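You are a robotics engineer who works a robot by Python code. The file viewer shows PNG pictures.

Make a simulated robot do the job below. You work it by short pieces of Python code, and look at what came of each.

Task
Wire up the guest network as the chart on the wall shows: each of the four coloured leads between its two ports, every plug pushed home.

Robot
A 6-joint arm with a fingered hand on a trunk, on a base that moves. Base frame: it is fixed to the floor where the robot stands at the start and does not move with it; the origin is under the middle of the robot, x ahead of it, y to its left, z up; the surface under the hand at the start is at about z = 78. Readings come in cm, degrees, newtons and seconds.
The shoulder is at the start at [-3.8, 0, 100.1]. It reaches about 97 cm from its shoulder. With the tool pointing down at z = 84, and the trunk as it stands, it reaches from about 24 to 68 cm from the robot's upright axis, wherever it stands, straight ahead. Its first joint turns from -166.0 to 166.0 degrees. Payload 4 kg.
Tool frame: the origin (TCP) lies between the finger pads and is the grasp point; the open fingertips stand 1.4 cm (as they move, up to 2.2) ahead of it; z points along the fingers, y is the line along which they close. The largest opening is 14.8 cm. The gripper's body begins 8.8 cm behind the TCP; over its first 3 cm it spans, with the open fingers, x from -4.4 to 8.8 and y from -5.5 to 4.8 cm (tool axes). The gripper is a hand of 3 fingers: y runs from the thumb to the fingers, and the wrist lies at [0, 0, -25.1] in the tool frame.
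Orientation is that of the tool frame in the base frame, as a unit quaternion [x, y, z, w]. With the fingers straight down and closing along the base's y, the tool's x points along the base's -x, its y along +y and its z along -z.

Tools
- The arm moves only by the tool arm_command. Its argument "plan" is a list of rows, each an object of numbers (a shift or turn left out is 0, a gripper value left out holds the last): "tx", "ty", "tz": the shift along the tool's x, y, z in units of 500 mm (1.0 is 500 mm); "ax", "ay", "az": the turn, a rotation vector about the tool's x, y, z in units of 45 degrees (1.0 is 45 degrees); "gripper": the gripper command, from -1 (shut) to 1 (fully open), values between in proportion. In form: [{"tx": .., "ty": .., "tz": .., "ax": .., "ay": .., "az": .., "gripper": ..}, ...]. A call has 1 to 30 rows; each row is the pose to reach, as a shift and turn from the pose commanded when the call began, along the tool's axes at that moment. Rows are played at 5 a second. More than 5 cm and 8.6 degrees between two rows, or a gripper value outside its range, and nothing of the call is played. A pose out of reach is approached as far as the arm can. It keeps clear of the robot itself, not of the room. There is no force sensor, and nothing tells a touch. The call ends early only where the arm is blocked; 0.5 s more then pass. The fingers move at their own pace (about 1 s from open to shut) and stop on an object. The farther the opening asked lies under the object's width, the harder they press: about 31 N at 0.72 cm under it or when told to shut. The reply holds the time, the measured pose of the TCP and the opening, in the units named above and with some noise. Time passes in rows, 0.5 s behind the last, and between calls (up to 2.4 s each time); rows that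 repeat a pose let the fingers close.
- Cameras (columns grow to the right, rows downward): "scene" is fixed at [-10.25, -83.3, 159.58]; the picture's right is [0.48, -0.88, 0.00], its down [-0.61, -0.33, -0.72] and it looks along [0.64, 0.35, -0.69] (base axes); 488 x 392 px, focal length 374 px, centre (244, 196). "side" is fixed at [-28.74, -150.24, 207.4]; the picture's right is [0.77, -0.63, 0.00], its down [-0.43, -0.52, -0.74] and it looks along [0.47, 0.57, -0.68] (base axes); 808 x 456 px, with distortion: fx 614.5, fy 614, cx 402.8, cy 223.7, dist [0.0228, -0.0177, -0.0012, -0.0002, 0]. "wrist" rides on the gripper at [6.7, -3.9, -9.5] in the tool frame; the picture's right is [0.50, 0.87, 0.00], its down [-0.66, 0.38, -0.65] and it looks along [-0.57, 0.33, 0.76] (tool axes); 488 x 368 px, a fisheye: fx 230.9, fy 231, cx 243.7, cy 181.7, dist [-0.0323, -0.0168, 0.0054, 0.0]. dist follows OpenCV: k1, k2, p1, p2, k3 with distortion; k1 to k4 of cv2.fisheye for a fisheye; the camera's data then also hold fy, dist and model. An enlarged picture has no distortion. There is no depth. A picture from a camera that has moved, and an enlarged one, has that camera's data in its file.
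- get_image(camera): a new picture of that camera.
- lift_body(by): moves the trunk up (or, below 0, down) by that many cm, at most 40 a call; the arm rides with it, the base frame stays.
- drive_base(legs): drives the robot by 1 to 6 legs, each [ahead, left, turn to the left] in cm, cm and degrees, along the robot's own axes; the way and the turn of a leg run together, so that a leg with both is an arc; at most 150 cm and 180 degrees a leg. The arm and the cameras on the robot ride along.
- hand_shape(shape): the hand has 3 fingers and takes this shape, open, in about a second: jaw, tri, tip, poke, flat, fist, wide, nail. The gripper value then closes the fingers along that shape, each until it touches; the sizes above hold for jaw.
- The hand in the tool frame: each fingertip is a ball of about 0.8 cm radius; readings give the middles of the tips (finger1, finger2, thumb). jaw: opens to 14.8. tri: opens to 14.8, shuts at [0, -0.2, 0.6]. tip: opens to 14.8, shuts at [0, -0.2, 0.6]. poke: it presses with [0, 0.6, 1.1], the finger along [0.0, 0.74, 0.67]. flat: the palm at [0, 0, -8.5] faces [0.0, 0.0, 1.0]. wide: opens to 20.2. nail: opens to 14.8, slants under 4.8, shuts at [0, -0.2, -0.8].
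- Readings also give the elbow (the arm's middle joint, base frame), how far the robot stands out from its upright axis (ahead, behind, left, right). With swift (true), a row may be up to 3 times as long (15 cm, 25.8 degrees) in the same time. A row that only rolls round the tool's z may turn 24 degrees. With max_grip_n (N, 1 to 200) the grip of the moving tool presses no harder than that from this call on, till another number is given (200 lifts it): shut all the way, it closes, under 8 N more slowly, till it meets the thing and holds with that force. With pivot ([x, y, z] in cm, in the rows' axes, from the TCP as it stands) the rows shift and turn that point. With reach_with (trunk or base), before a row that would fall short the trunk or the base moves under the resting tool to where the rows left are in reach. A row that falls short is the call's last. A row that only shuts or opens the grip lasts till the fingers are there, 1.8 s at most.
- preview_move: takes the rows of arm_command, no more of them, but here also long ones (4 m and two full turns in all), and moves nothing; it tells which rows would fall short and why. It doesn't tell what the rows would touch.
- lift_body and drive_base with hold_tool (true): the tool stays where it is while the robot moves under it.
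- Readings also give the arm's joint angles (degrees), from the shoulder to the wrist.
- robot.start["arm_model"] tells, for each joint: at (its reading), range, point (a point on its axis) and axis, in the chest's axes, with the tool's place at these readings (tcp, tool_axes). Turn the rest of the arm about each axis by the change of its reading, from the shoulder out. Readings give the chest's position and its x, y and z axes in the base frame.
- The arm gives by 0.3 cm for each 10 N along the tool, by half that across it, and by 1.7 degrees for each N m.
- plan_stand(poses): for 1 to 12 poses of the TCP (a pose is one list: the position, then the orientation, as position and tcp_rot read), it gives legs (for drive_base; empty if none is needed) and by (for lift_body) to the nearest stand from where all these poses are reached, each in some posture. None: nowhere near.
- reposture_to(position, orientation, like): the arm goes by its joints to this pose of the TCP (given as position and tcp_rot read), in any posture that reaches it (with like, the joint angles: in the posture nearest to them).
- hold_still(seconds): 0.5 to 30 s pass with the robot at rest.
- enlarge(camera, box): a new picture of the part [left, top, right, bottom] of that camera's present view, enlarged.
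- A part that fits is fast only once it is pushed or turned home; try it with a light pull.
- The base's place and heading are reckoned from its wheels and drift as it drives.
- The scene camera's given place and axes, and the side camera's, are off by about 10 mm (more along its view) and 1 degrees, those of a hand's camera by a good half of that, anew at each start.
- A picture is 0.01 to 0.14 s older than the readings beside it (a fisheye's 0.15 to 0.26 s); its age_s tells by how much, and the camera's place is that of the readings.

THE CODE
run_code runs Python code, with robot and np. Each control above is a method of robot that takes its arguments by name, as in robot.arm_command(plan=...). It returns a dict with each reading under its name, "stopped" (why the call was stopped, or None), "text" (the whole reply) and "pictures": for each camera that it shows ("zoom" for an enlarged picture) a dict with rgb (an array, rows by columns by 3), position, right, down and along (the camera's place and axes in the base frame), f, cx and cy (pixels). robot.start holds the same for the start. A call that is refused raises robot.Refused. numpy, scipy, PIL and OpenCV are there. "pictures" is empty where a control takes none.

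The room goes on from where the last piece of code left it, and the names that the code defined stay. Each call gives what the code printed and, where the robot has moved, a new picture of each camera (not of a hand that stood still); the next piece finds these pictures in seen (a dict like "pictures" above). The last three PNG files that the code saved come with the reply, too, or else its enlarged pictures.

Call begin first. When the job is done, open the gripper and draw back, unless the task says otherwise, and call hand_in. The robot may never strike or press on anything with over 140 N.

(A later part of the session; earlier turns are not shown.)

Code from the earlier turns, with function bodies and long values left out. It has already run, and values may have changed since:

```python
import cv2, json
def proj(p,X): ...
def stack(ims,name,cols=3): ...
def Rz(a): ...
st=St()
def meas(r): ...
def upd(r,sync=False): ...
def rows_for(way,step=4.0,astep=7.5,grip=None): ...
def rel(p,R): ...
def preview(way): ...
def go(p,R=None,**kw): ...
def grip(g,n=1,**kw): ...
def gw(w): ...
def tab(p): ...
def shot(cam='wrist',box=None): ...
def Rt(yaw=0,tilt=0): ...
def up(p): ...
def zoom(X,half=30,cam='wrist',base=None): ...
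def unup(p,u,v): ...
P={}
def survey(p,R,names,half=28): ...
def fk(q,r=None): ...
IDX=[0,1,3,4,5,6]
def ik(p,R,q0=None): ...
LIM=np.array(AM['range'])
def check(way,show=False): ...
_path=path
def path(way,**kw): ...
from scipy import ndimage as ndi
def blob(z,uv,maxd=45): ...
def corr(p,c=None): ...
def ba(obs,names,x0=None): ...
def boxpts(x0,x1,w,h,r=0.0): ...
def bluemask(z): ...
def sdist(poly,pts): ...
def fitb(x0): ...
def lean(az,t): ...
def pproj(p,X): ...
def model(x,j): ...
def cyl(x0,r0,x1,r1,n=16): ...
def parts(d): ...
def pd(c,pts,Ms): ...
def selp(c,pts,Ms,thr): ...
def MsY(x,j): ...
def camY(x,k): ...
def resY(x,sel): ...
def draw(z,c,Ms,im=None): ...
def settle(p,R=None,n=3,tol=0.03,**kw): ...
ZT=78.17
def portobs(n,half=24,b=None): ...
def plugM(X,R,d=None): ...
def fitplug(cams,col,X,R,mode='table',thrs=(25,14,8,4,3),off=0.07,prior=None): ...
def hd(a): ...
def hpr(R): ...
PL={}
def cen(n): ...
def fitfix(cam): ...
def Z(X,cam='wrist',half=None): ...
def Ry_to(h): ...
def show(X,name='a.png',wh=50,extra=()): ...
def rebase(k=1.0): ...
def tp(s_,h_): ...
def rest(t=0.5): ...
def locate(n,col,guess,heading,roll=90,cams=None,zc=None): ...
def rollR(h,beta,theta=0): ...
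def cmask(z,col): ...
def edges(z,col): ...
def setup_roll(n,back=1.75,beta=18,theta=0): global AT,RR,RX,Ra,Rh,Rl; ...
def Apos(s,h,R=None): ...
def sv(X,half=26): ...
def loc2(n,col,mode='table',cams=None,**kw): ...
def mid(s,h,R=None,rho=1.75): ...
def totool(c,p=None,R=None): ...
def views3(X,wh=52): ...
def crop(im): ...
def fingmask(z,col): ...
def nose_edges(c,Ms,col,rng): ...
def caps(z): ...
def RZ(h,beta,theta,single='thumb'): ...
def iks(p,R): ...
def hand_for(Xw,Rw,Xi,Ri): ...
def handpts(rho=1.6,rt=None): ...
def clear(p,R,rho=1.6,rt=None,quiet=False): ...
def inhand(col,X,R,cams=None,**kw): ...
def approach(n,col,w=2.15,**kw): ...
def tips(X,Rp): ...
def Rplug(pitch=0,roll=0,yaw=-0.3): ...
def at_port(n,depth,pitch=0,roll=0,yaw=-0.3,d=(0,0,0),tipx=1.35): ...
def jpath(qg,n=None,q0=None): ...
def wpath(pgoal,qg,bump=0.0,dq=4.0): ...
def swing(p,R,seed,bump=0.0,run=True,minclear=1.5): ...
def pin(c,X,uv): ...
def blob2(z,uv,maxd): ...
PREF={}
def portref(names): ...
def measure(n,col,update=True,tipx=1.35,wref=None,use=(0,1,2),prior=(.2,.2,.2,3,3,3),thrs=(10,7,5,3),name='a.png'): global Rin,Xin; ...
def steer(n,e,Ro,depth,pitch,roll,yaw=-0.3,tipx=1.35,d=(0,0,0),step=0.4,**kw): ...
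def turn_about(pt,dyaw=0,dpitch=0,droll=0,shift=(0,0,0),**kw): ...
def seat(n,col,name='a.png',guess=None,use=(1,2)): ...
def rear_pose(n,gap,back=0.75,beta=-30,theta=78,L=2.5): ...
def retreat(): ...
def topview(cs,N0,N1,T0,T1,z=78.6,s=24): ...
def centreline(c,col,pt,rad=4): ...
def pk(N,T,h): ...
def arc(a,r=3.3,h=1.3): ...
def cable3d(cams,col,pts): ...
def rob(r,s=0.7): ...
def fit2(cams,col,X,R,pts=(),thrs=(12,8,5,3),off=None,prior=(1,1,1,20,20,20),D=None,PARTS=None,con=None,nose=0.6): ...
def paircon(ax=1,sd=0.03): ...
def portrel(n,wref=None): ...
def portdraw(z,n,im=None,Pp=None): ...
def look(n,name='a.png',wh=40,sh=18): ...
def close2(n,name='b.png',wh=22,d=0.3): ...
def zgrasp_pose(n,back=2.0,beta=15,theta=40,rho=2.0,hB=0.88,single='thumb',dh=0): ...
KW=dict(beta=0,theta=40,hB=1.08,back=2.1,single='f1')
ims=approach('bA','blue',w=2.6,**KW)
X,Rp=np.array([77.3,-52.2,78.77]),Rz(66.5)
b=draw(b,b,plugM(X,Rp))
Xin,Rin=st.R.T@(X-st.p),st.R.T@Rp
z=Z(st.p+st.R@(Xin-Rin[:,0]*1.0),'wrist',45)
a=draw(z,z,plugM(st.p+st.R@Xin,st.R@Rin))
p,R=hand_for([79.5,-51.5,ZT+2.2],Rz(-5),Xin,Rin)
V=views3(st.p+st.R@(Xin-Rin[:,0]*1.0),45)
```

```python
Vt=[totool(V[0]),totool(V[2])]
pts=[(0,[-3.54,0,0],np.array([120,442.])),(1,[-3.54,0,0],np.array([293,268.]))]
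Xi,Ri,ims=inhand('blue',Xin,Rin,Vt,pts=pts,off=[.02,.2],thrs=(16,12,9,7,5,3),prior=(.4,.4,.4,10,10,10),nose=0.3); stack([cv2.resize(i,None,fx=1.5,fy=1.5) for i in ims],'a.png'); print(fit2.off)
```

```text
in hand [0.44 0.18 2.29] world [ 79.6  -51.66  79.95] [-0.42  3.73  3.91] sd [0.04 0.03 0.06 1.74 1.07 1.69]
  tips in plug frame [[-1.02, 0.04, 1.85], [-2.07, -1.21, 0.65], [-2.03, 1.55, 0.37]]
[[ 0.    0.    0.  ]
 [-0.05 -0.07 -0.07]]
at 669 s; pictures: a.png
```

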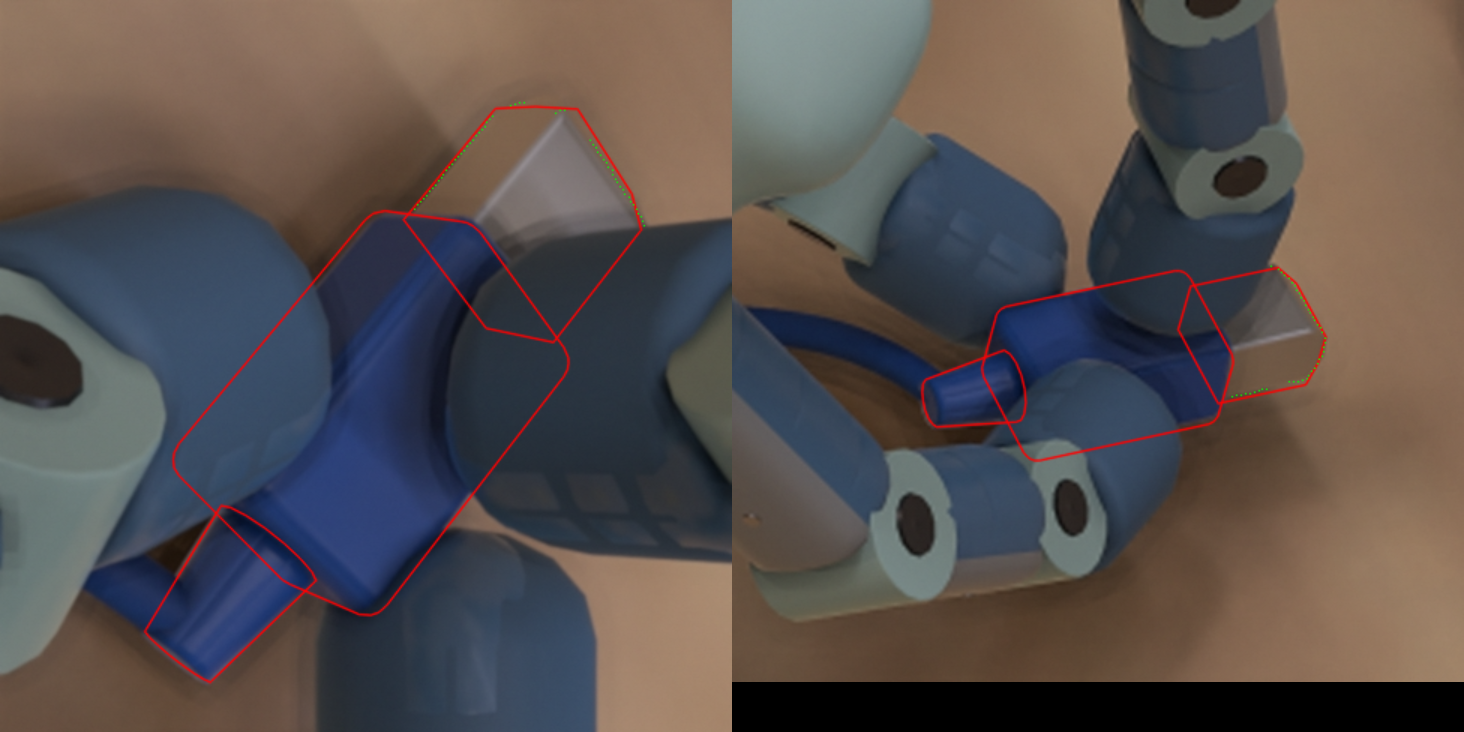

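```python
Xin,Rin=Xi,Ri
p,R=hand_for([79.6,-51.66,ZT+0.62],Rz(-0.4),Xin,Rin); print(p-st.p,hpr(R),hpr(RZ(-0.4,0,38,'f1')))
R=RZ(-3,0,38,'f1'); p=np.array([79.6,-51.66,ZT+0.6])-R@Xin
go(p+[0,0,0.2],R,step=0.3,astep=1.5); rest()
grip(gw(2.45),4)
PL['bA']=(np.array([79.6,-51.66,ZT+0.6]),Rz(-1))
cams=[Z(cen('bA'),'wrist',45),Z(cen('bA'),'side',22)]
Xo,Ro,ims=fit2(cams,'blue',*PL['bA'],off=[.03,.2],thrs=(16,12,9,7,5,3),prior=(.4,.4,.1,1,1,15),nose=0.3); PL['bA']=(Xo,Ro); print(Xo,hpr(Ro),tips(Xo,Ro),fit2.off)
stack(ims,'a.png')
```

```text
[-0.09  0.09 -1.29] [ 35.66 -34.3  151.44] [ 35.83 -32.22 158.66]
at [ 77.8  -51.86  80.4 ] err [-0.01 -0.22 -0.08] [-0.    0.32 -0.13] w 1.85 j [26.6, 32.2, 0.0, 100.0, 85.0, 18.7, -41.3]
rest [ 77.8  -51.86  80.45] fk [ 77.86 -51.89  80.42] cmd [ 77.81 -51.63  80.48]
grip 2.29 [[1.75, 1.03, 0.48], [-1.7, 0.98, 0.69], [-0.01, -2.0, 0.58]] None
[ 79.72 -51.78  78.74] [ 0.78 -2.81  0.26] [[0.1, -0.18, 2.57], [-2.36, -1.71, 0.69], [-2.21, 1.71, 0.73]] [[ 0.   -0.    0.  ]
 [-0.14  0.09  0.04]]
at 673 s; pictures: scene, wrist, side, a.png
```

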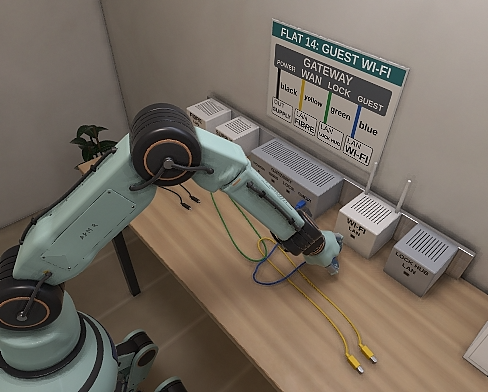

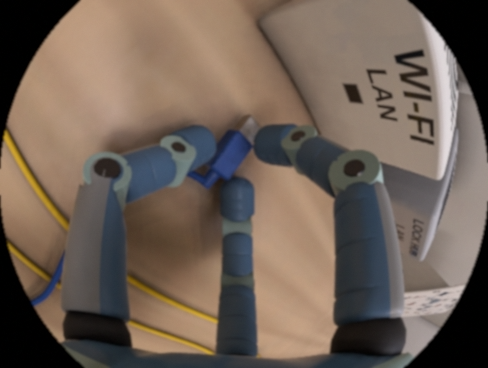

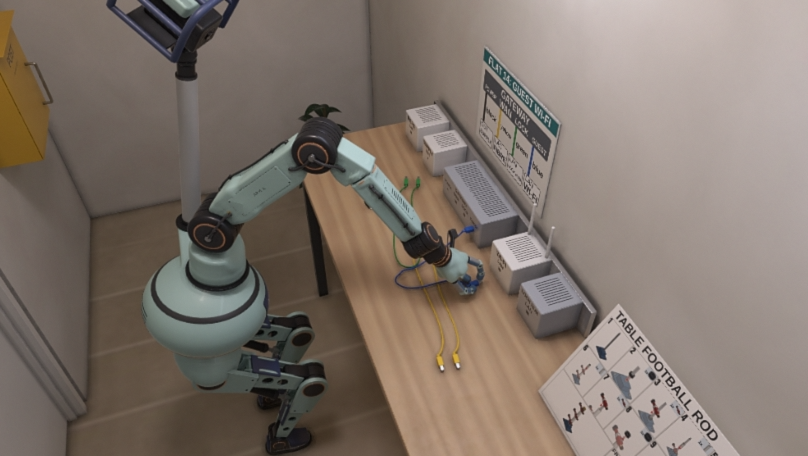

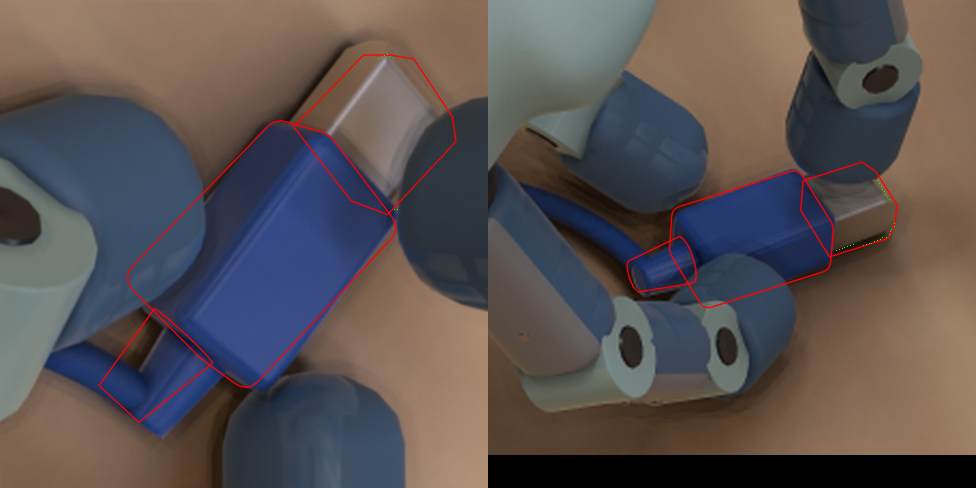

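```python
X,Rp=PL['bA']
go(st.cp+[0.1,0,-0.42],step=0.2); print(tips(X,Rp))
grip(gw(2.0),3,max_grip_n=4); print(tips(X,Rp))
go(st.cp+[0,0,-0.08],step=0.2)
grip(gw(1.6),3); grip(gw(1.2),3); print(tips(X,Rp))
cams=[Z(cen('bA'),'wrist',45),Z(cen('bA'),'side',22)]
Xo,Ro,ims=fit2(cams,'blue',X,Rz(0),off=[.03,.2],thrs=(20,16,12,9,7,5,3),prior=(.4,.4,.1,3,3,15),nose=0.3); PL['bA']=(Xo,Ro); print(Xo,hpr(Ro),tips(Xo,Ro),fit2.off)
stack(ims,'a.png')
```

```text
at [ 77.85 -51.63  80.03] err [-0.06  0.   -0.03] [0.07 0.27 0.14] w 2.31 j [26.5, 32.5, 0.0, 100.0, 86.1, 18.6, -42.3]
[[0.13, 0.05, 2.15], [-2.32, -1.49, 0.26], [-2.1, 1.85, 0.37]]
grip 2.17 [[1.15, 0.73, 0.37], [-1.43, 0.82, 0.51], [-0.03, -1.64, 0.43]] None
[[-0.26, -0.15, 1.73], [-2.06, -1.41, 0.38], [-1.93, 1.41, 0.41]]
at [ 78.07 -51.81  79.93] err [ 0.15 -0.17 -0.05] [-0.04  0.32 -0.02] w 2.01 j [26.5, 32.6, 0.0, 100.0, 86.3, 18.5, -42.6]
grip 1.97 [[1.1, 0.68, 0.43], [-1.43, 0.82, 0.51], [0.04, -1.6, 0.55]] None
grip 1.97 [[1.1, 0.68, 0.43], [-1.43, 0.82, 0.51], [0.04, -1.6, 0.55]] None
[[-0.29, -0.13, 1.64], [-2.07, -1.41, 0.38], [-1.81, 1.41, 0.36]]
[ 79.89 -51.75  78.67] [ 2.3  -0.46 -1.69] [[-0.52, -0.2, 1.7], [-2.29, -1.39, 0.32], [-1.95, 1.42, 0.4]] [[ 0.   -0.    0.01]
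 [-0.16  0.   -0.03]]
at 676 s; pictures: scene, wrist, side, a.png
```

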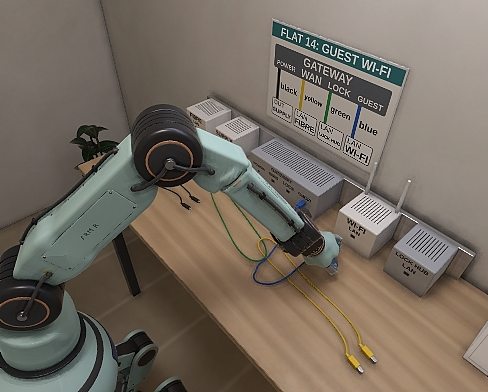

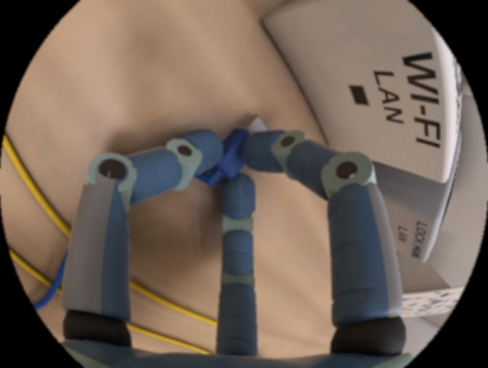

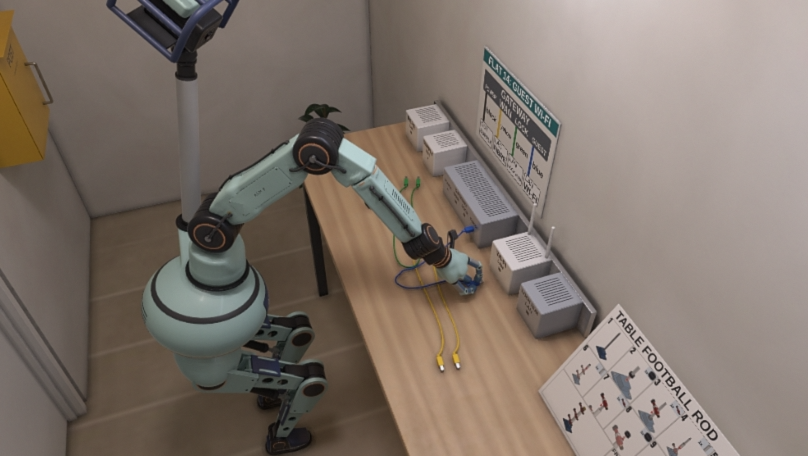

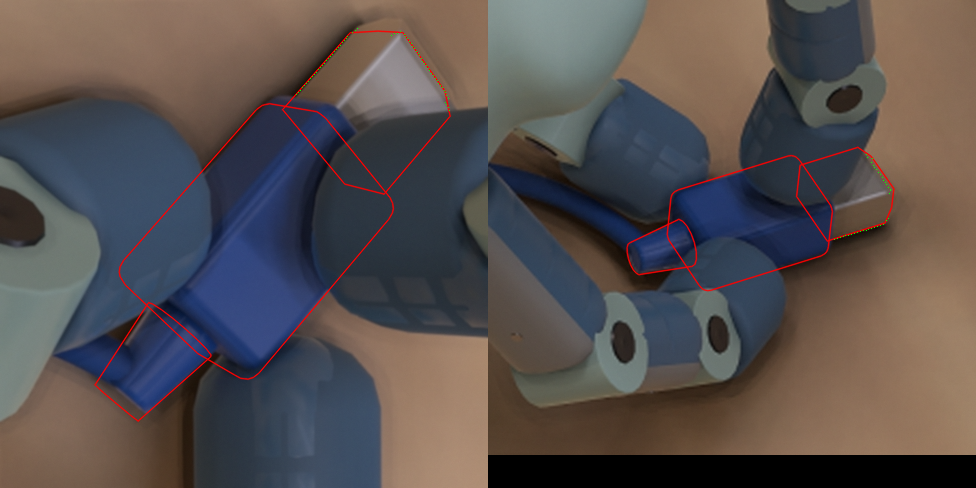

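```python
Xin,Rin=st.R.T@(Xo+Ro[:,0]*0.12-st.p),st.R.T@Ro
go(st.cp+[0,0,1.5],step=0.5,quiet=True)
p,R=at_port('WIFI',-1.6,0,0); clear(p,R,1.6); go(p,R,step=0.8,astep=3); rest()
def pinwrist(z,n,zz=None):
    zz=zz or z; b=blob(zz,proj(zz,P[n])[0],45)
    if b is None: return None
    w_,h_=(0.65,0.65) if n in('POWER','SUPPLY') else (1.31,0.89)
    q=proj(zz,P[n]+np.array([[0,a*w_/2,c*h_/2] for a,c in((1,1),(1,-1),(-1,-1),(-1,1))])); A=cv2.contourArea(q.astype(np.float32))*(np.pi/4 if w_<1 else 1)
    print(z['cam'],'area ratio %.2f'%(b[2]/A),end=' ')
    if not 0.8<b[2]/A<1.25: return None
    o=pin(zz,P[n],b[1]); print('pin',o); return o
def meas2(n,col,use=(0,2),prior=(.3,.3,.3,4,4,4),thrs=(12,9,7,5,3),update=True,tipx=1.35,pts=(),V=None,nose=0.3,name='a.png',wpin=True):
    global Xin,Rin
    Xw,Rw=st.p+st.R@Xin,st.R@Rin; tip=Xw+Rw[:,0]*tipx; ctr=(tip+P[n])/2-Rw[:,0]*1.4
    if V is None:
        V=[]; 
        for k in use:
            z=Z(ctr,['wrist','scene','side'][k],[62,24,26][k])
            if k==0:
                o=pinwrist(z,n) if wpin else None; z['sd']=0.12 if o is None else 0.02
                if o is not None: z['position']=z['position']+o; meas2.wo=o
            else: z['position']=z['position']+PREF[n,z['cam']]; z['sd']=0.02
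            V.append(z)
    Xo,Ro,ims=fit2(V,col,Xw,Rw,thrs=thrs,off=[z['sd'] for z in V],prior=prior,pts=pts,nose=nose)
    e=Xo+Ro[:,0]*tipx-P[n]
    print('tip-port',e,'hpr',hpr(Ro),'sd',fit2.sd,'moved',e+P[n]-tip,'off',np.abs(fit2.off).max(1))
    if update: Xin,Rin=st.R.T@(Xo-st.p),st.R.T@Ro
    meas2.V=V; ims=[crop(portdraw(c,n,draw(z,c,plugM(Xo,Ro) if col!='black' else [m@Ro.T+Xo for m in BLK]))) for z,c in zip(V,fit2.cams)]
    stack([cv2.resize(i,None,fx=1.5,fy=1.5,interpolation=cv2.INTER_CUBIC) for i in ims] if len(ims)<3 else ims,name)
    return e,Ro
e,Ro=meas2('WIFI','blue',thrs=(16,12,9,7,5,3))
```

```text
table: [('f2tip', np.float64(4.23)), ('thtip', np.float64(4.31)), ('f2dip', np.float64(4.9)), ('thdip', np.float64(5.05))] boxes: [('f1dip', np.float64(2.18)), ('f1tip', np.float64(2.54)), ('f1mid', np.float64(2.54))]
BAD [ 80.5  -52.66  84.22] [ 26.23  31.24   0.    92.9   61.47  20.44 -13.25] 0.0 25
Traceback (most recent call last):
  File "code125", line 4, in <module>
    p,R=at_port('WIFI',-1.6,0,0); clear(p,R,1.6); go(p,R,step=0.8,astep=3); rest()
                                                  ~~^^^^^^^^^^^^^^^^^^^^^^
  File "code9", line 44, in go
    def go(p,R=None,**kw): return path([(p,st.cR if R is None else R)],**kw)
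                                  ~~~~^^^^^^^^^^^^^^^^^^^^^^^^^^^^^^^^^^^^^^
  File "code14", line 6, in path
    if not ok: raise RuntimeError('check failed')
               ^^^^^^^^^^^^^^^^^^^^^^^^^^^^^^^^^^
RuntimeError: check failed
at 677 s; pictures: scene, wrist, side
```

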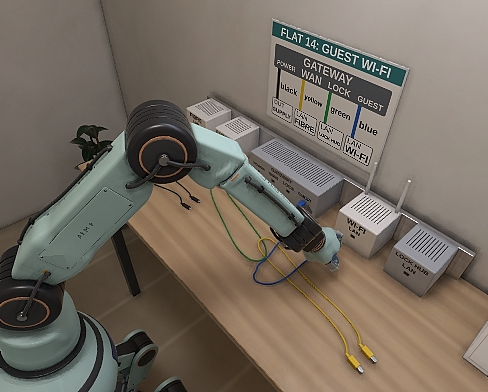

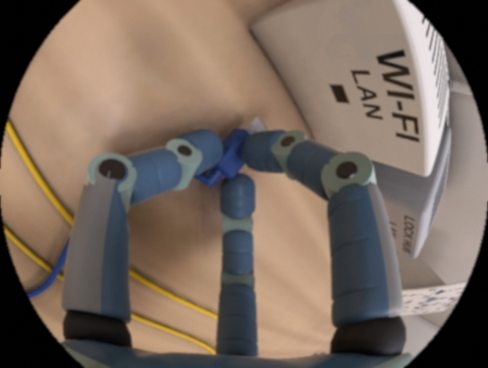

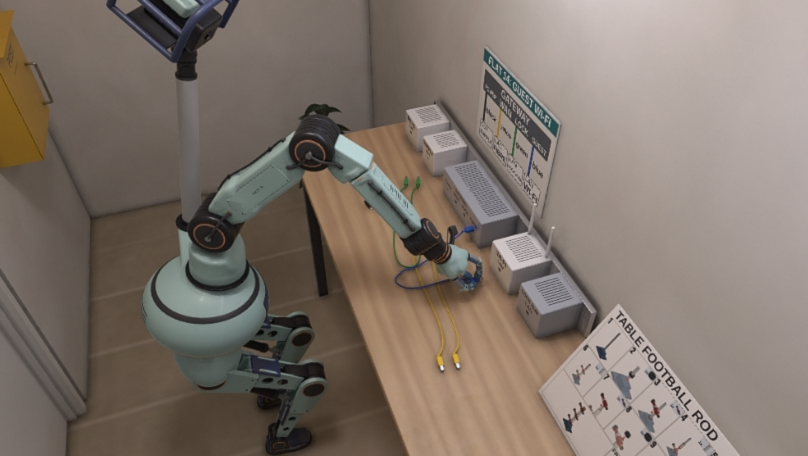

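```python
def check(way,show=False,step=4,astep=7.5):
    q=np.array(st.r['joint angles'],float); m5=999; ok=True
    for p,R in rows_for(way,step,astep):
        q2,e=ik(p,R,q); jump=np.abs(q2-q).max(); q=q2; m5=min(m5,abs(q[5]))
        bad=e>0.1 or jump>22 or np.any(q[IDX]<LIM[IDX,0]+2) or np.any(q[IDX]>LIM[IDX,1]-2)
        if bad or show: print('BAD' if bad else '',p,q,round(e,2),round(jump))
        ok&=not bad
    return ok,q,m5
def path(way,**kw):
    ok,q,m5=check(way,step=kw.get('step',4),astep=kw.get('astep',7.5))
    if not ok: raise RuntimeError('check failed')
    return _path(way,**kw)
def pinwrist(z,n,zz=None):
    zz=zz or z; b=blob(zz,proj(zz,P[n])[0],45)
    if b is None: return None
    w_,h_=(0.65,0.65) if n in('POWER','SUPPLY') else (1.31,0.89)
    q=proj(zz,P[n]+np.array([[0,a*w_/2,c*h_/2] for a,c in((1,1),(1,-1),(-1,-1),(-1,1))])); A=cv2.contourArea(q.astype(np.float32))*(np.pi/4 if w_<1 else 1)
    print(z['cam'],'area ratio %.2f'%(b[2]/A),end=' ')
    if not 0.8<b[2]/A<1.25: return None
    o=pin(zz,P[n],b[1]); print('pin',o); return o
def meas2(n,col,use=(0,2),prior=(.3,.3,.3,4,4,4),thrs=(12,9,7,5,3),update=True,tipx=1.35,pts=(),V=None,nose=0.3,name='a.png',wpin=True):
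    global Xin,Rin
    Xw,Rw=st.p+st.R@Xin,st.R@Rin; tip=Xw+Rw[:,0]*tipx; ctr=(tip+P[n])/2-Rw[:,0]*1.4
    if V is None:
        V=[]; 
        for k in use:
            z=Z(ctr,['wrist','scene','side'][k],[62,24,26][k])
            if k==0:
                o=pinwrist(z,n) if wpin else None; z['sd']=0.12 if o is None else 0.02
                if o is not None: z['position']=z['position']+o; meas2.wo=o
            else: z['position']=z['position']+PREF[n,z['cam']]; z['sd']=0.02
            V.append(z)
    Xo,Ro,ims=fit2(V,col,Xw,Rw,thrs=thrs,off=[z['sd'] for z in V],prior=prior,pts=pts,nose=nose)
    e=Xo+Ro[:,0]*tipx-P[n]
    print('tip-port',e,'hpr',hpr(Ro),'sd',fit2.sd,'moved',e+P[n]-tip,'off',np.abs(fit2.off).max(1))
    if update: Xin,Rin=st.R.T@(Xo-st.p),st.R.T@Ro
    meas2.V=V; ims=[crop(portdraw(c,n,draw(z,c,plugM(Xo,Ro) if col!='black' else [m@Ro.T+Xo for m in BLK]))) for z,c in zip(V,fit2.cams)]
    stack([cv2.resize(i,None,fx=1.5,fy=1.5,interpolation=cv2.INTER_CUBIC) for i in ims] if len(ims)<3 else ims,name)
    return e,Ro
go(p,R,step=0.6,astep=3); rest()
e,Ro=meas2('WIFI','blue',thrs=(16,12,9,7,5,3))
```

```text
at [ 80.43 -52.71  84.07] err [-0.06 -0.05 -0.15] [0.07 0.09 0.13] w 1.81 j [26.4, 31.4, 0.0, 92.9, 61.6, 20.6, -13.7]
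rest [ 80.43 -52.72  84.06] fk [ 80.34 -52.79  83.99] cmd [ 80.5  -52.66  84.22]
wrist area ratio 1.10 pin [-0.08 -0.1   0.  ]
tip-port [-1.6  -0.07 -0.18] hpr [0.65 2.31 1.4 ] sd [0.02 0.02 0.03 2.72 0.64 0.4 ] moved [ 0.07 -0.03 -0.02] off [0.01 0.01]
at 680 s; pictures: scene, wrist, side, a.png
```

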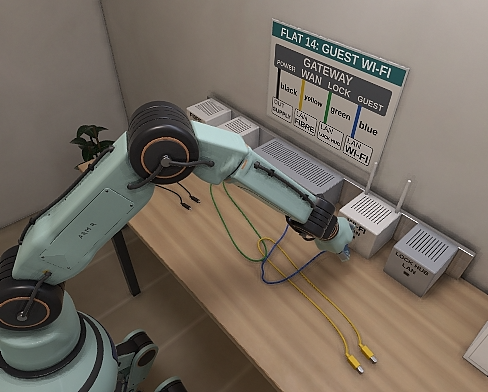

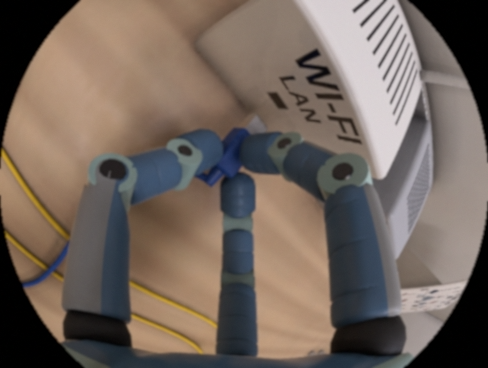

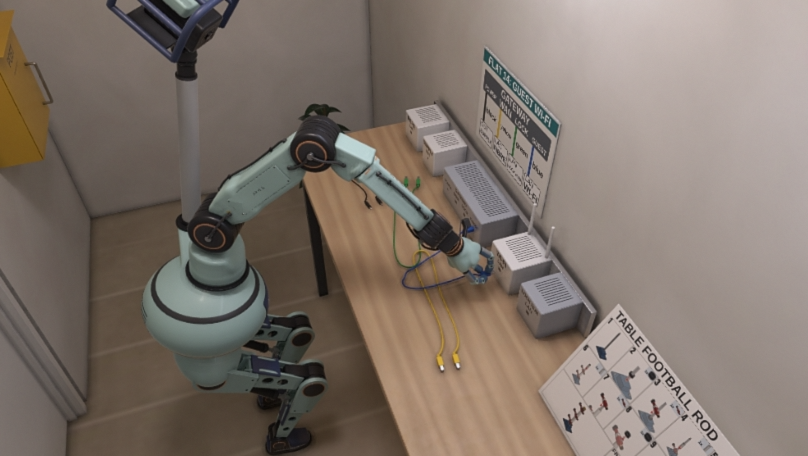

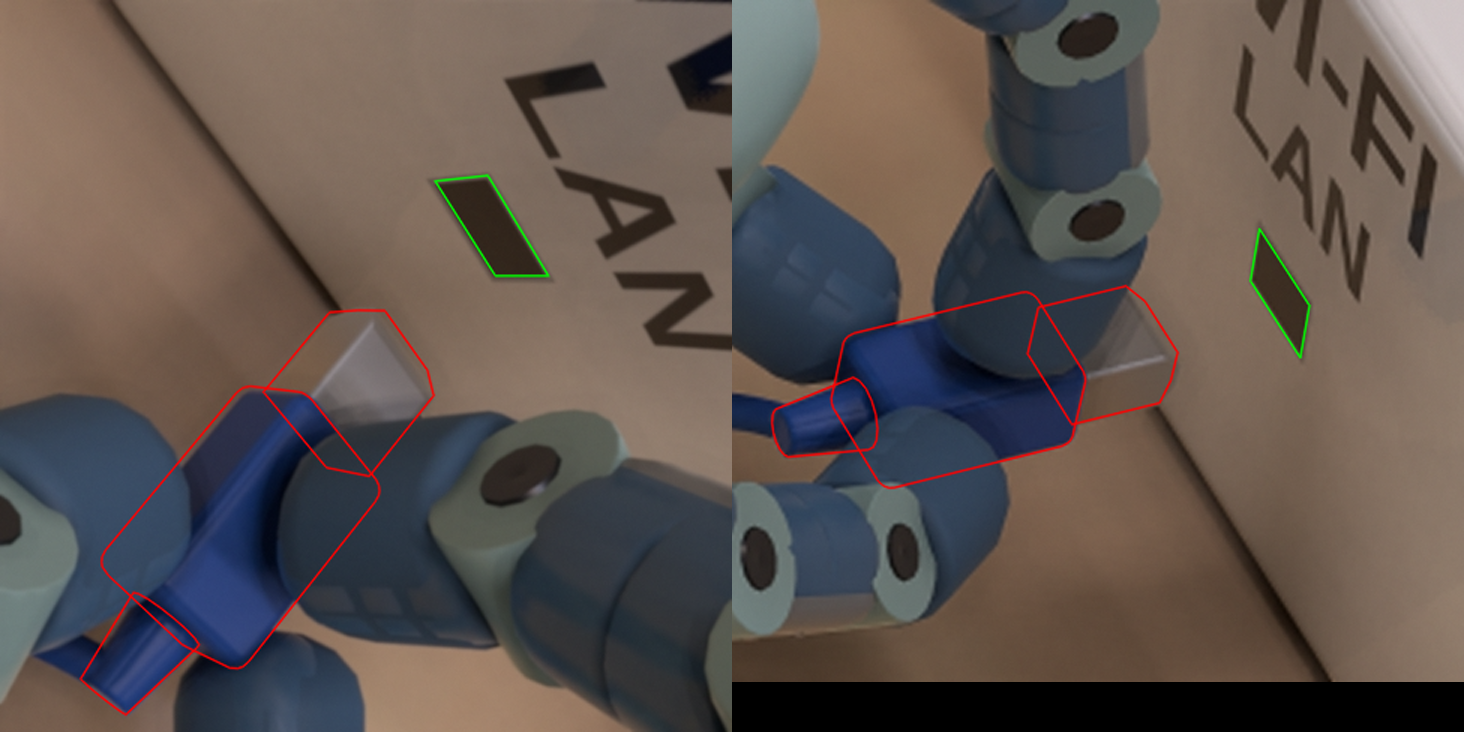

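```python
steer('WIFI',e,Ro,-0.65,0,0,step=0.25); rest()
e,Ro=meas2('WIFI','blue',prior=(.2,.2,.2,2,2,2))
```

```text
at [ 81.26 -52.62  84.22] err [-0.14 -0.12 -0.05] [0.07 0.44 0.16] w 1.61 j [25.5, 31.5, 0.0, 93.4, 68.5, 17.7, -19.9]
rest [ 81.25 -52.6   84.21] fk [ 81.23 -52.65  84.18] cmd [ 81.4  -52.5   84.27]
wrist area ratio 1.01 pin [-0.03  0.02 -0.03]
tip-port [-0.68 -0.14 -0.02] hpr [-2.59  1.1   0.34] sd [0.02 0.02 0.03 1.79 0.63 0.42] moved [ 0.05 -0.1  -0.1 ] off [0. 0.]
at 681 s; pictures: scene, wrist, side, a.png
```

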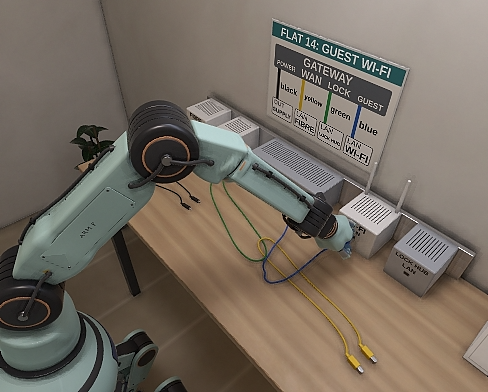

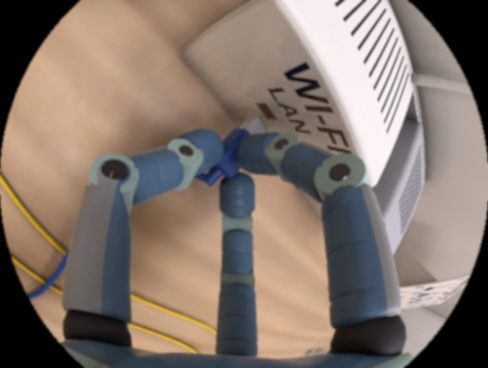

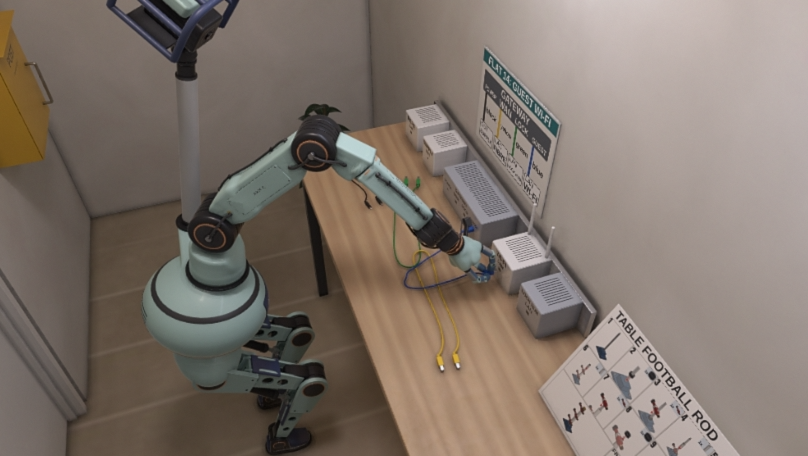

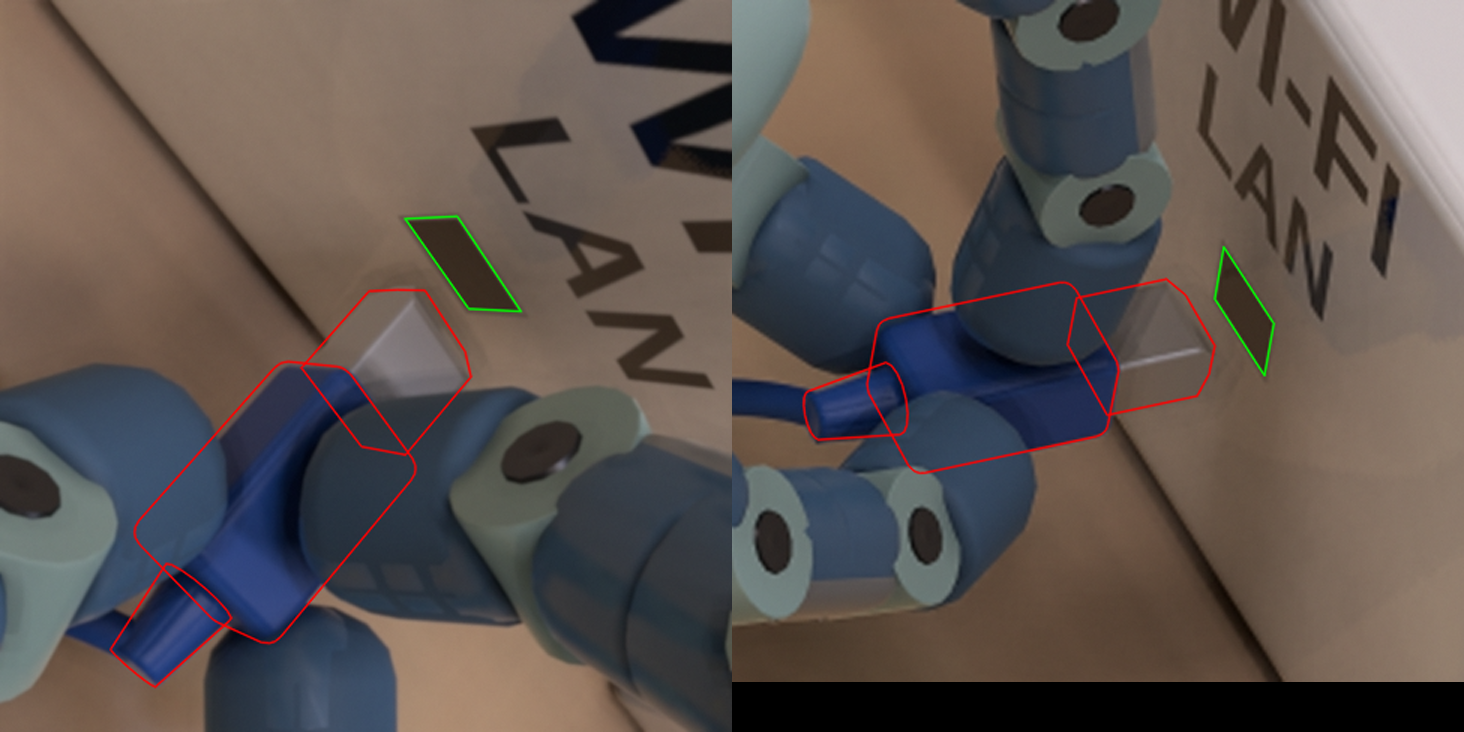

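```python
steer('WIFI',e,Ro,-0.12,0,0,step=0.2,yaw=-0.8)
e,Ro=meas2('WIFI','blue',prior=(.15,.15,.15,2,2,2),wpin=False); print(st.r['fingertips'])
```

```text
at [ 81.93 -52.49  84.15] err [ 0.   -0.02 -0.08] [0.02 0.34 0.12] w 1.61 j [25.5, 32.2, 0.0, 92.9, 72.8, 18.3, -25.4]
tip-port [-0.04  0.16 -0.06] hpr [-1.08  0.22 -0.19] sd [0.04 0.06 0.07 1.72 0.57 0.4 ] moved [-0.07  0.08 -0.05] off [0.08 0.  ]
[[0.94, 0.5, 0.35], [-1.27, 0.78, 0.41], [-0.01, -1.71, 0.58]]
at 682 s; pictures: scene, wrist, side, a.png
```

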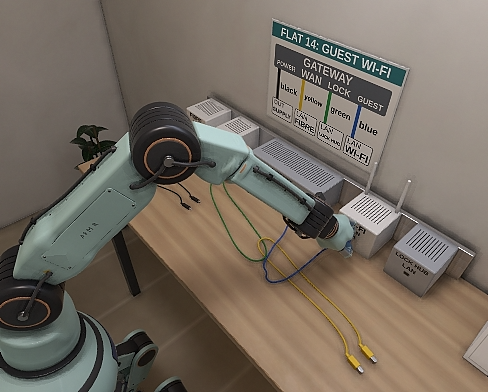

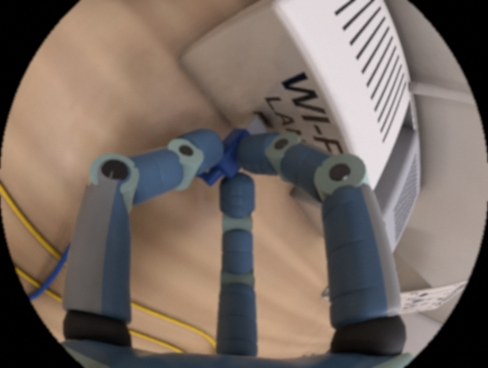

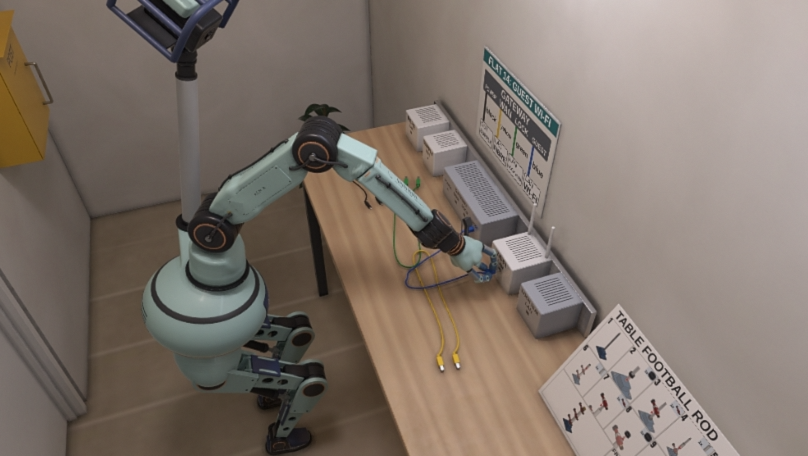

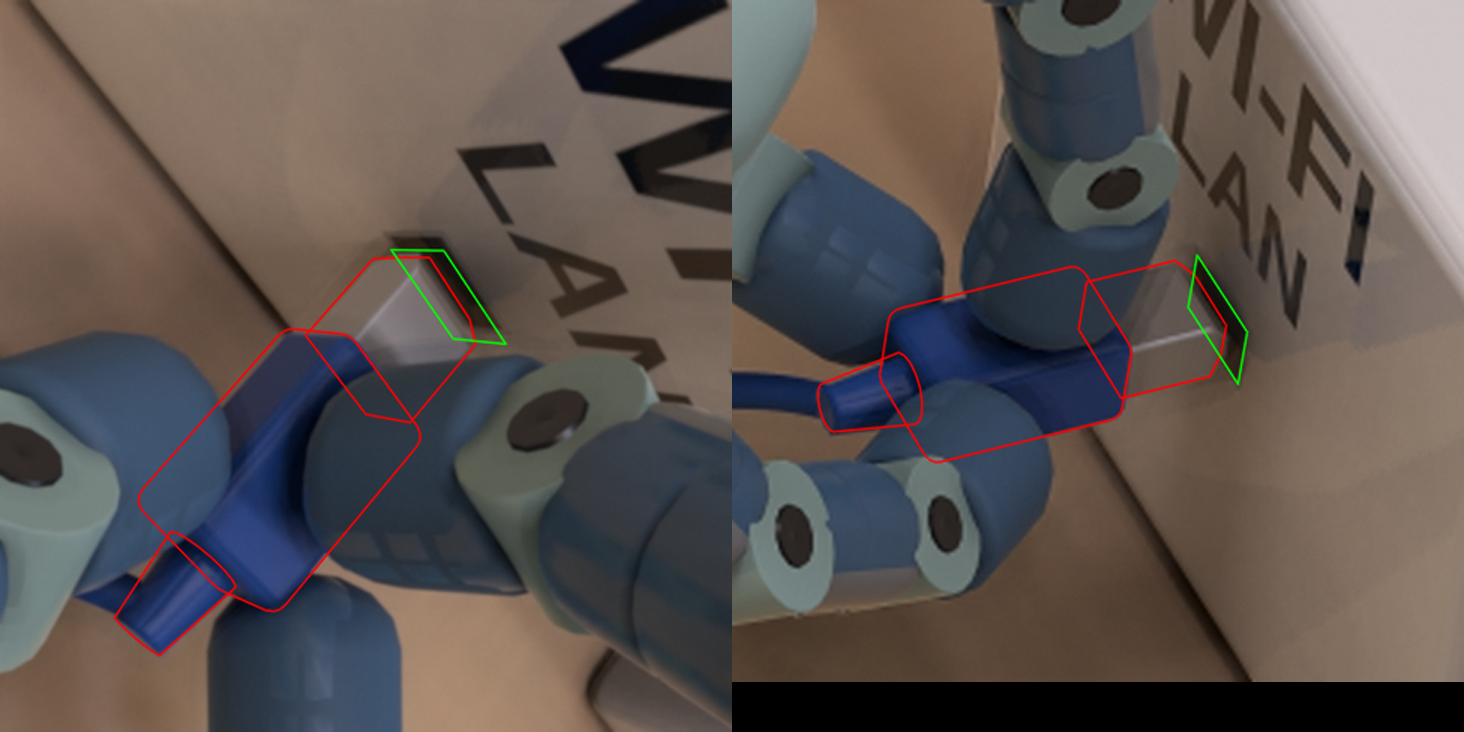

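```python
def facemap(z,n,s=30,T=4.5,z0=-1.2,z1=4.6):
    Ts=np.arange(T,-T,-1/s); Zs=np.arange(z1,z0,-1/s); ZZ,TT=np.meshgrid(Zs,Ts,indexing='ij')
    X=P[n]+np.stack([0.0052*TT.ravel(),TT.ravel(),ZZ.ravel()],1); uv=proj(z,X).astype(np.float32).reshape(*ZZ.shape,2)
    im=cv2.remap(z['rgb'],uv[...,0],uv[...,1],cv2.INTER_LINEAR); H,W=z['rgb'].shape[:2]
    ok=(uv[...,0]>1)&(uv[...,0]<W-2)&(uv[...,1]>1)&(uv[...,1]<H-2)
    return im,ok
FACE={}
def faceref(n,cam='scene',half=34):
    z=Z(P[n]+[0,0,1.5],cam,half); z['position']=z['position']+PREF[n,cam]; FACE[n]=facemap(z,n); return FACE[n][0]
def darkn(im,ok):
    a=im.astype(float); g=a[...,:2].mean(2); s_=a.sum(2)+10
    fing=ndi.binary_opening(((a[...,2]-a[...,0])/s_>0.03)&(g>25)|((a[...,1]-a[...,0])/s_>0.015),iterations=4)
    ok=ok&~ndi.binary_dilation(fing,iterations=5)
    bg=ndi.grey_closing(np.where(ok,g,0),size=(35,35)); d=np.clip(1-g/np.maximum(bg,1),0,1)
    return np.clip((d-0.2)/0.3,0,1),ndi.binary_erosion(ok,iterations=2)
def facepin(z,n,R=12,s=30):
    im,ok=facemap(z,n); a,oa=darkn(im,ok); b,ob=darkn(*FACE[n]); a=ndi.gaussian_filter(a,1.2); b=ndi.gaussian_filter(b,1.2)
    oa=oa.copy(); oa[int((4.6-0.55)*s):]=False
    sc=np.zeros((2*R+1,2*R+1))
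    for i in range(-R,R+1):
        for j in range(-R,R+1):
            bb=np.roll(b,(i,j),(0,1)); m=oa&np.roll(ob,(i,j),(0,1)); x=a[m]-a[m].mean(); y=bb[m]-bb[m].mean(); sc[i+R,j+R]=x@y/np.sqrt((x@x)*(y@y)+1e-9)
    i,j=np.unravel_index(sc.argmax(),sc.shape)
    if min(i,j)==0 or max(i,j)==2*R or sc.max()<0.55: print('facepin fails',sc.max()); return None
    di=i-R+0.5*(sc[i-1,j]-sc[i+1,j])/(sc[i-1,j]-2*sc[i,j]+sc[i+1,j]); dj=j-R+0.5*(sc[i,j-1]-sc[i,j+1])/(sc[i,j-1]-2*sc[i,j]+sc[i,j+1])
    d=np.array([0,dj/s,di/s]); v=P[n]-z['position']; v/=np.linalg.norm(v); o=d-v*(v@d)
    print('facepin %.2f'%sc.max(),o); facepin.im=im; return o
zs=meas2.V[1]; FACE['WIFI']=facemap(zs,'WIFI')
V=meas2.V; o=facepin(V[0],'WIFI'); stack([FACE['WIFI'][0],facepin.im],'b.png')
V[0]['position']=V[0]['position']+o; V[0]['sd']=0.02
e,Ro=meas2('WIFI','blue',prior=(.25,.25,.25,2,2,2),V=V)
```

```text
facepin 0.75 [-0.07 -0.1   0.02]
tip-port [-0.11  0.05  0.06] hpr [-1.42 -0.1  -0.19] sd [0.02 0.02 0.03 1.71 0.57 0.38] moved [-0.07 -0.1   0.12] off [0.01 0.01]
at 682 s; pictures: b.png, a.png
```

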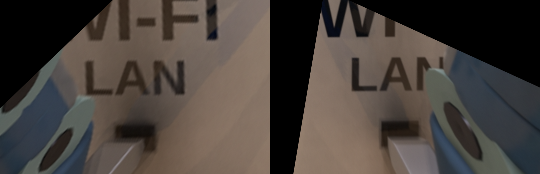

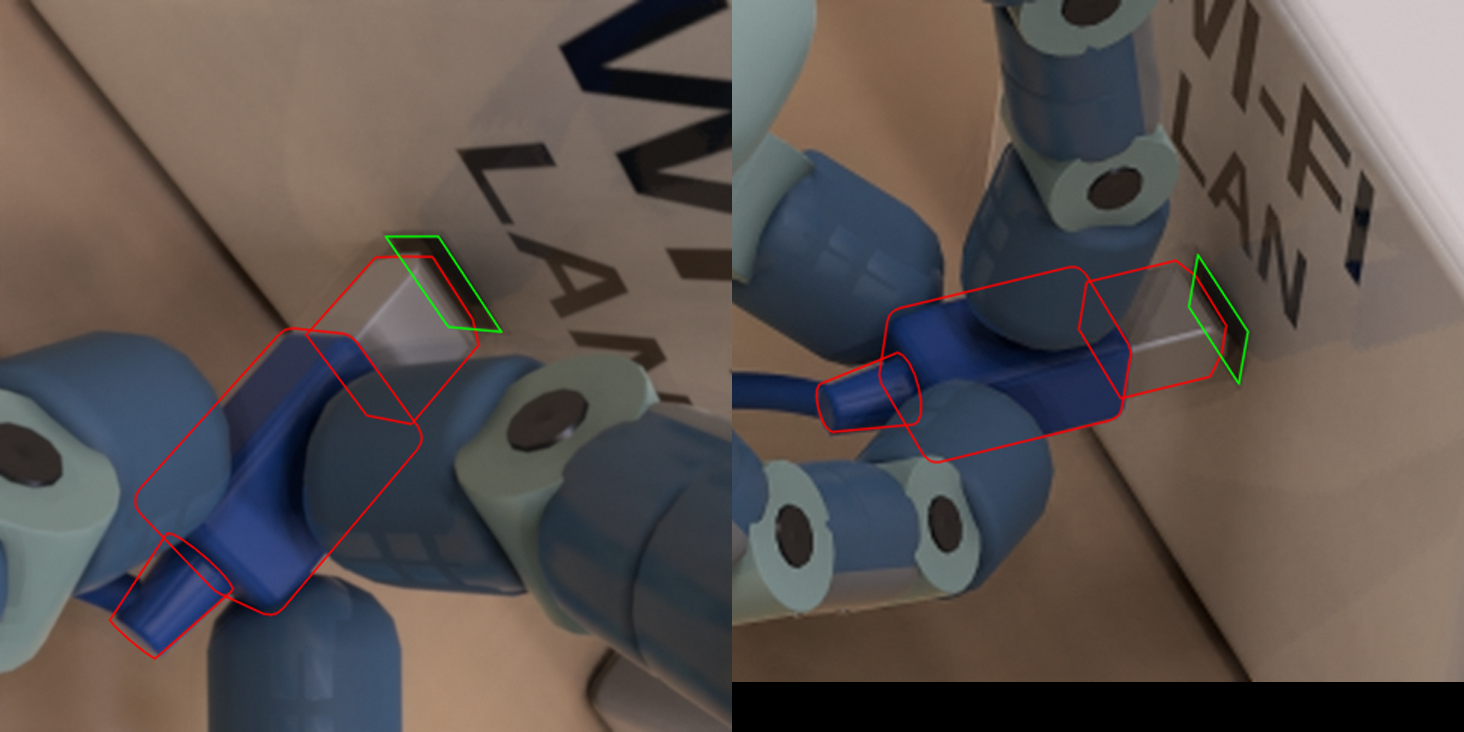

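```python
go(st.cp+[0.1,-0.04,-0.05],step=0.1,quiet=True); go(st.cp+[0.45,0,0],step=0.1); print(st.r['fingertips']); close2('WIFI','b.png',wh=36,d=1.0);
```

```text
at [ 82.32 -52.53  84.02] err [-0.16 -0.03 -0.16] [-0.04  0.29 -0.02] w 1.61 j [25.3, 32.7, 0.0, 91.8, 71.0, 18.3, -23.4]
[[0.94, 0.5, 0.35], [-1.38, 0.6, 0.55], [-0.01, -1.71, 0.58]]
at 684 s; pictures: scene, wrist, side, b.png
```

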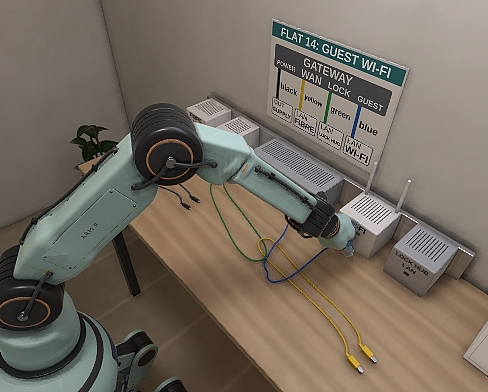

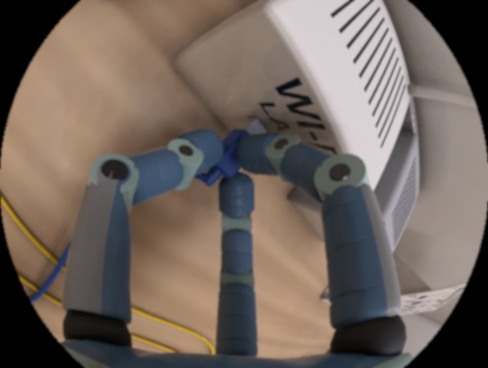

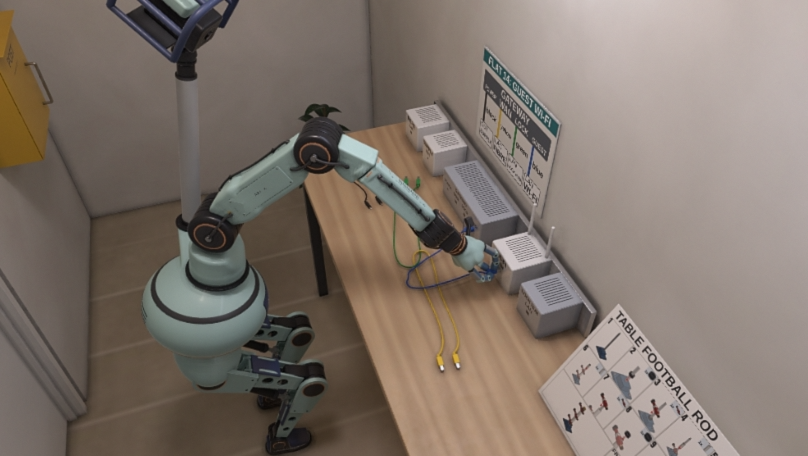

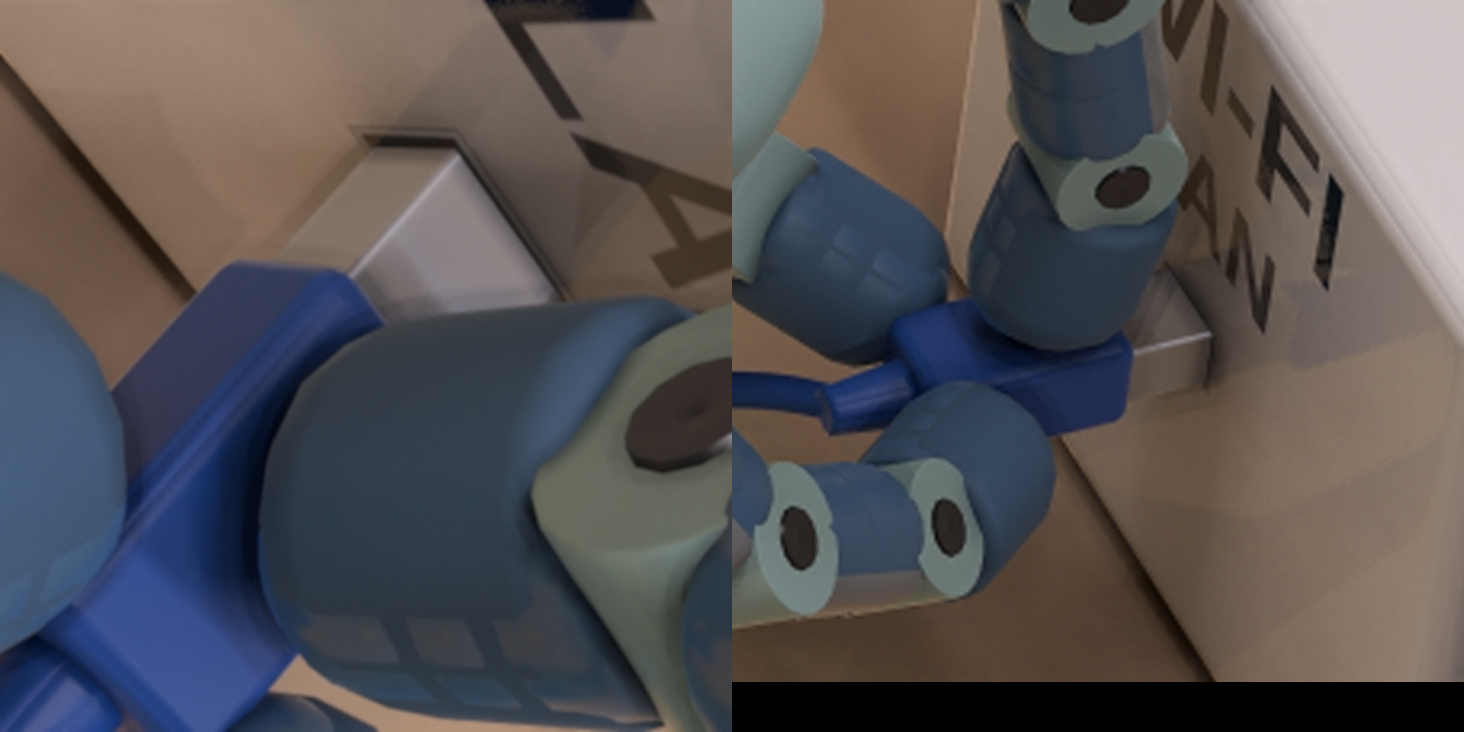

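```python
go(st.cp+[0.45,0,0],step=0.1); print(st.r['fingertips']); close2('WIFI','b.png',wh=36,d=1.0); x=seat('WIFI','blue',use=(2,),name=None)
```

```text
at [ 82.74 -52.53  84.13] err [-0.19 -0.03 -0.05] [-0.26  0.5   0.01] w 1.55 j [25.1, 33.1, 0.0, 90.9, 69.3, 18.3, -21.5]
[[0.94, 0.5, 0.35], [-1.4, 0.86, 0.62], [-0.01, -1.71, 0.58]]
WIFI gap body-face 0.87 pitch 8.8 roll -13.3 yaw 5.8 [0.01 0.01]
at 685 s; pictures: scene, wrist, side, b.png
```

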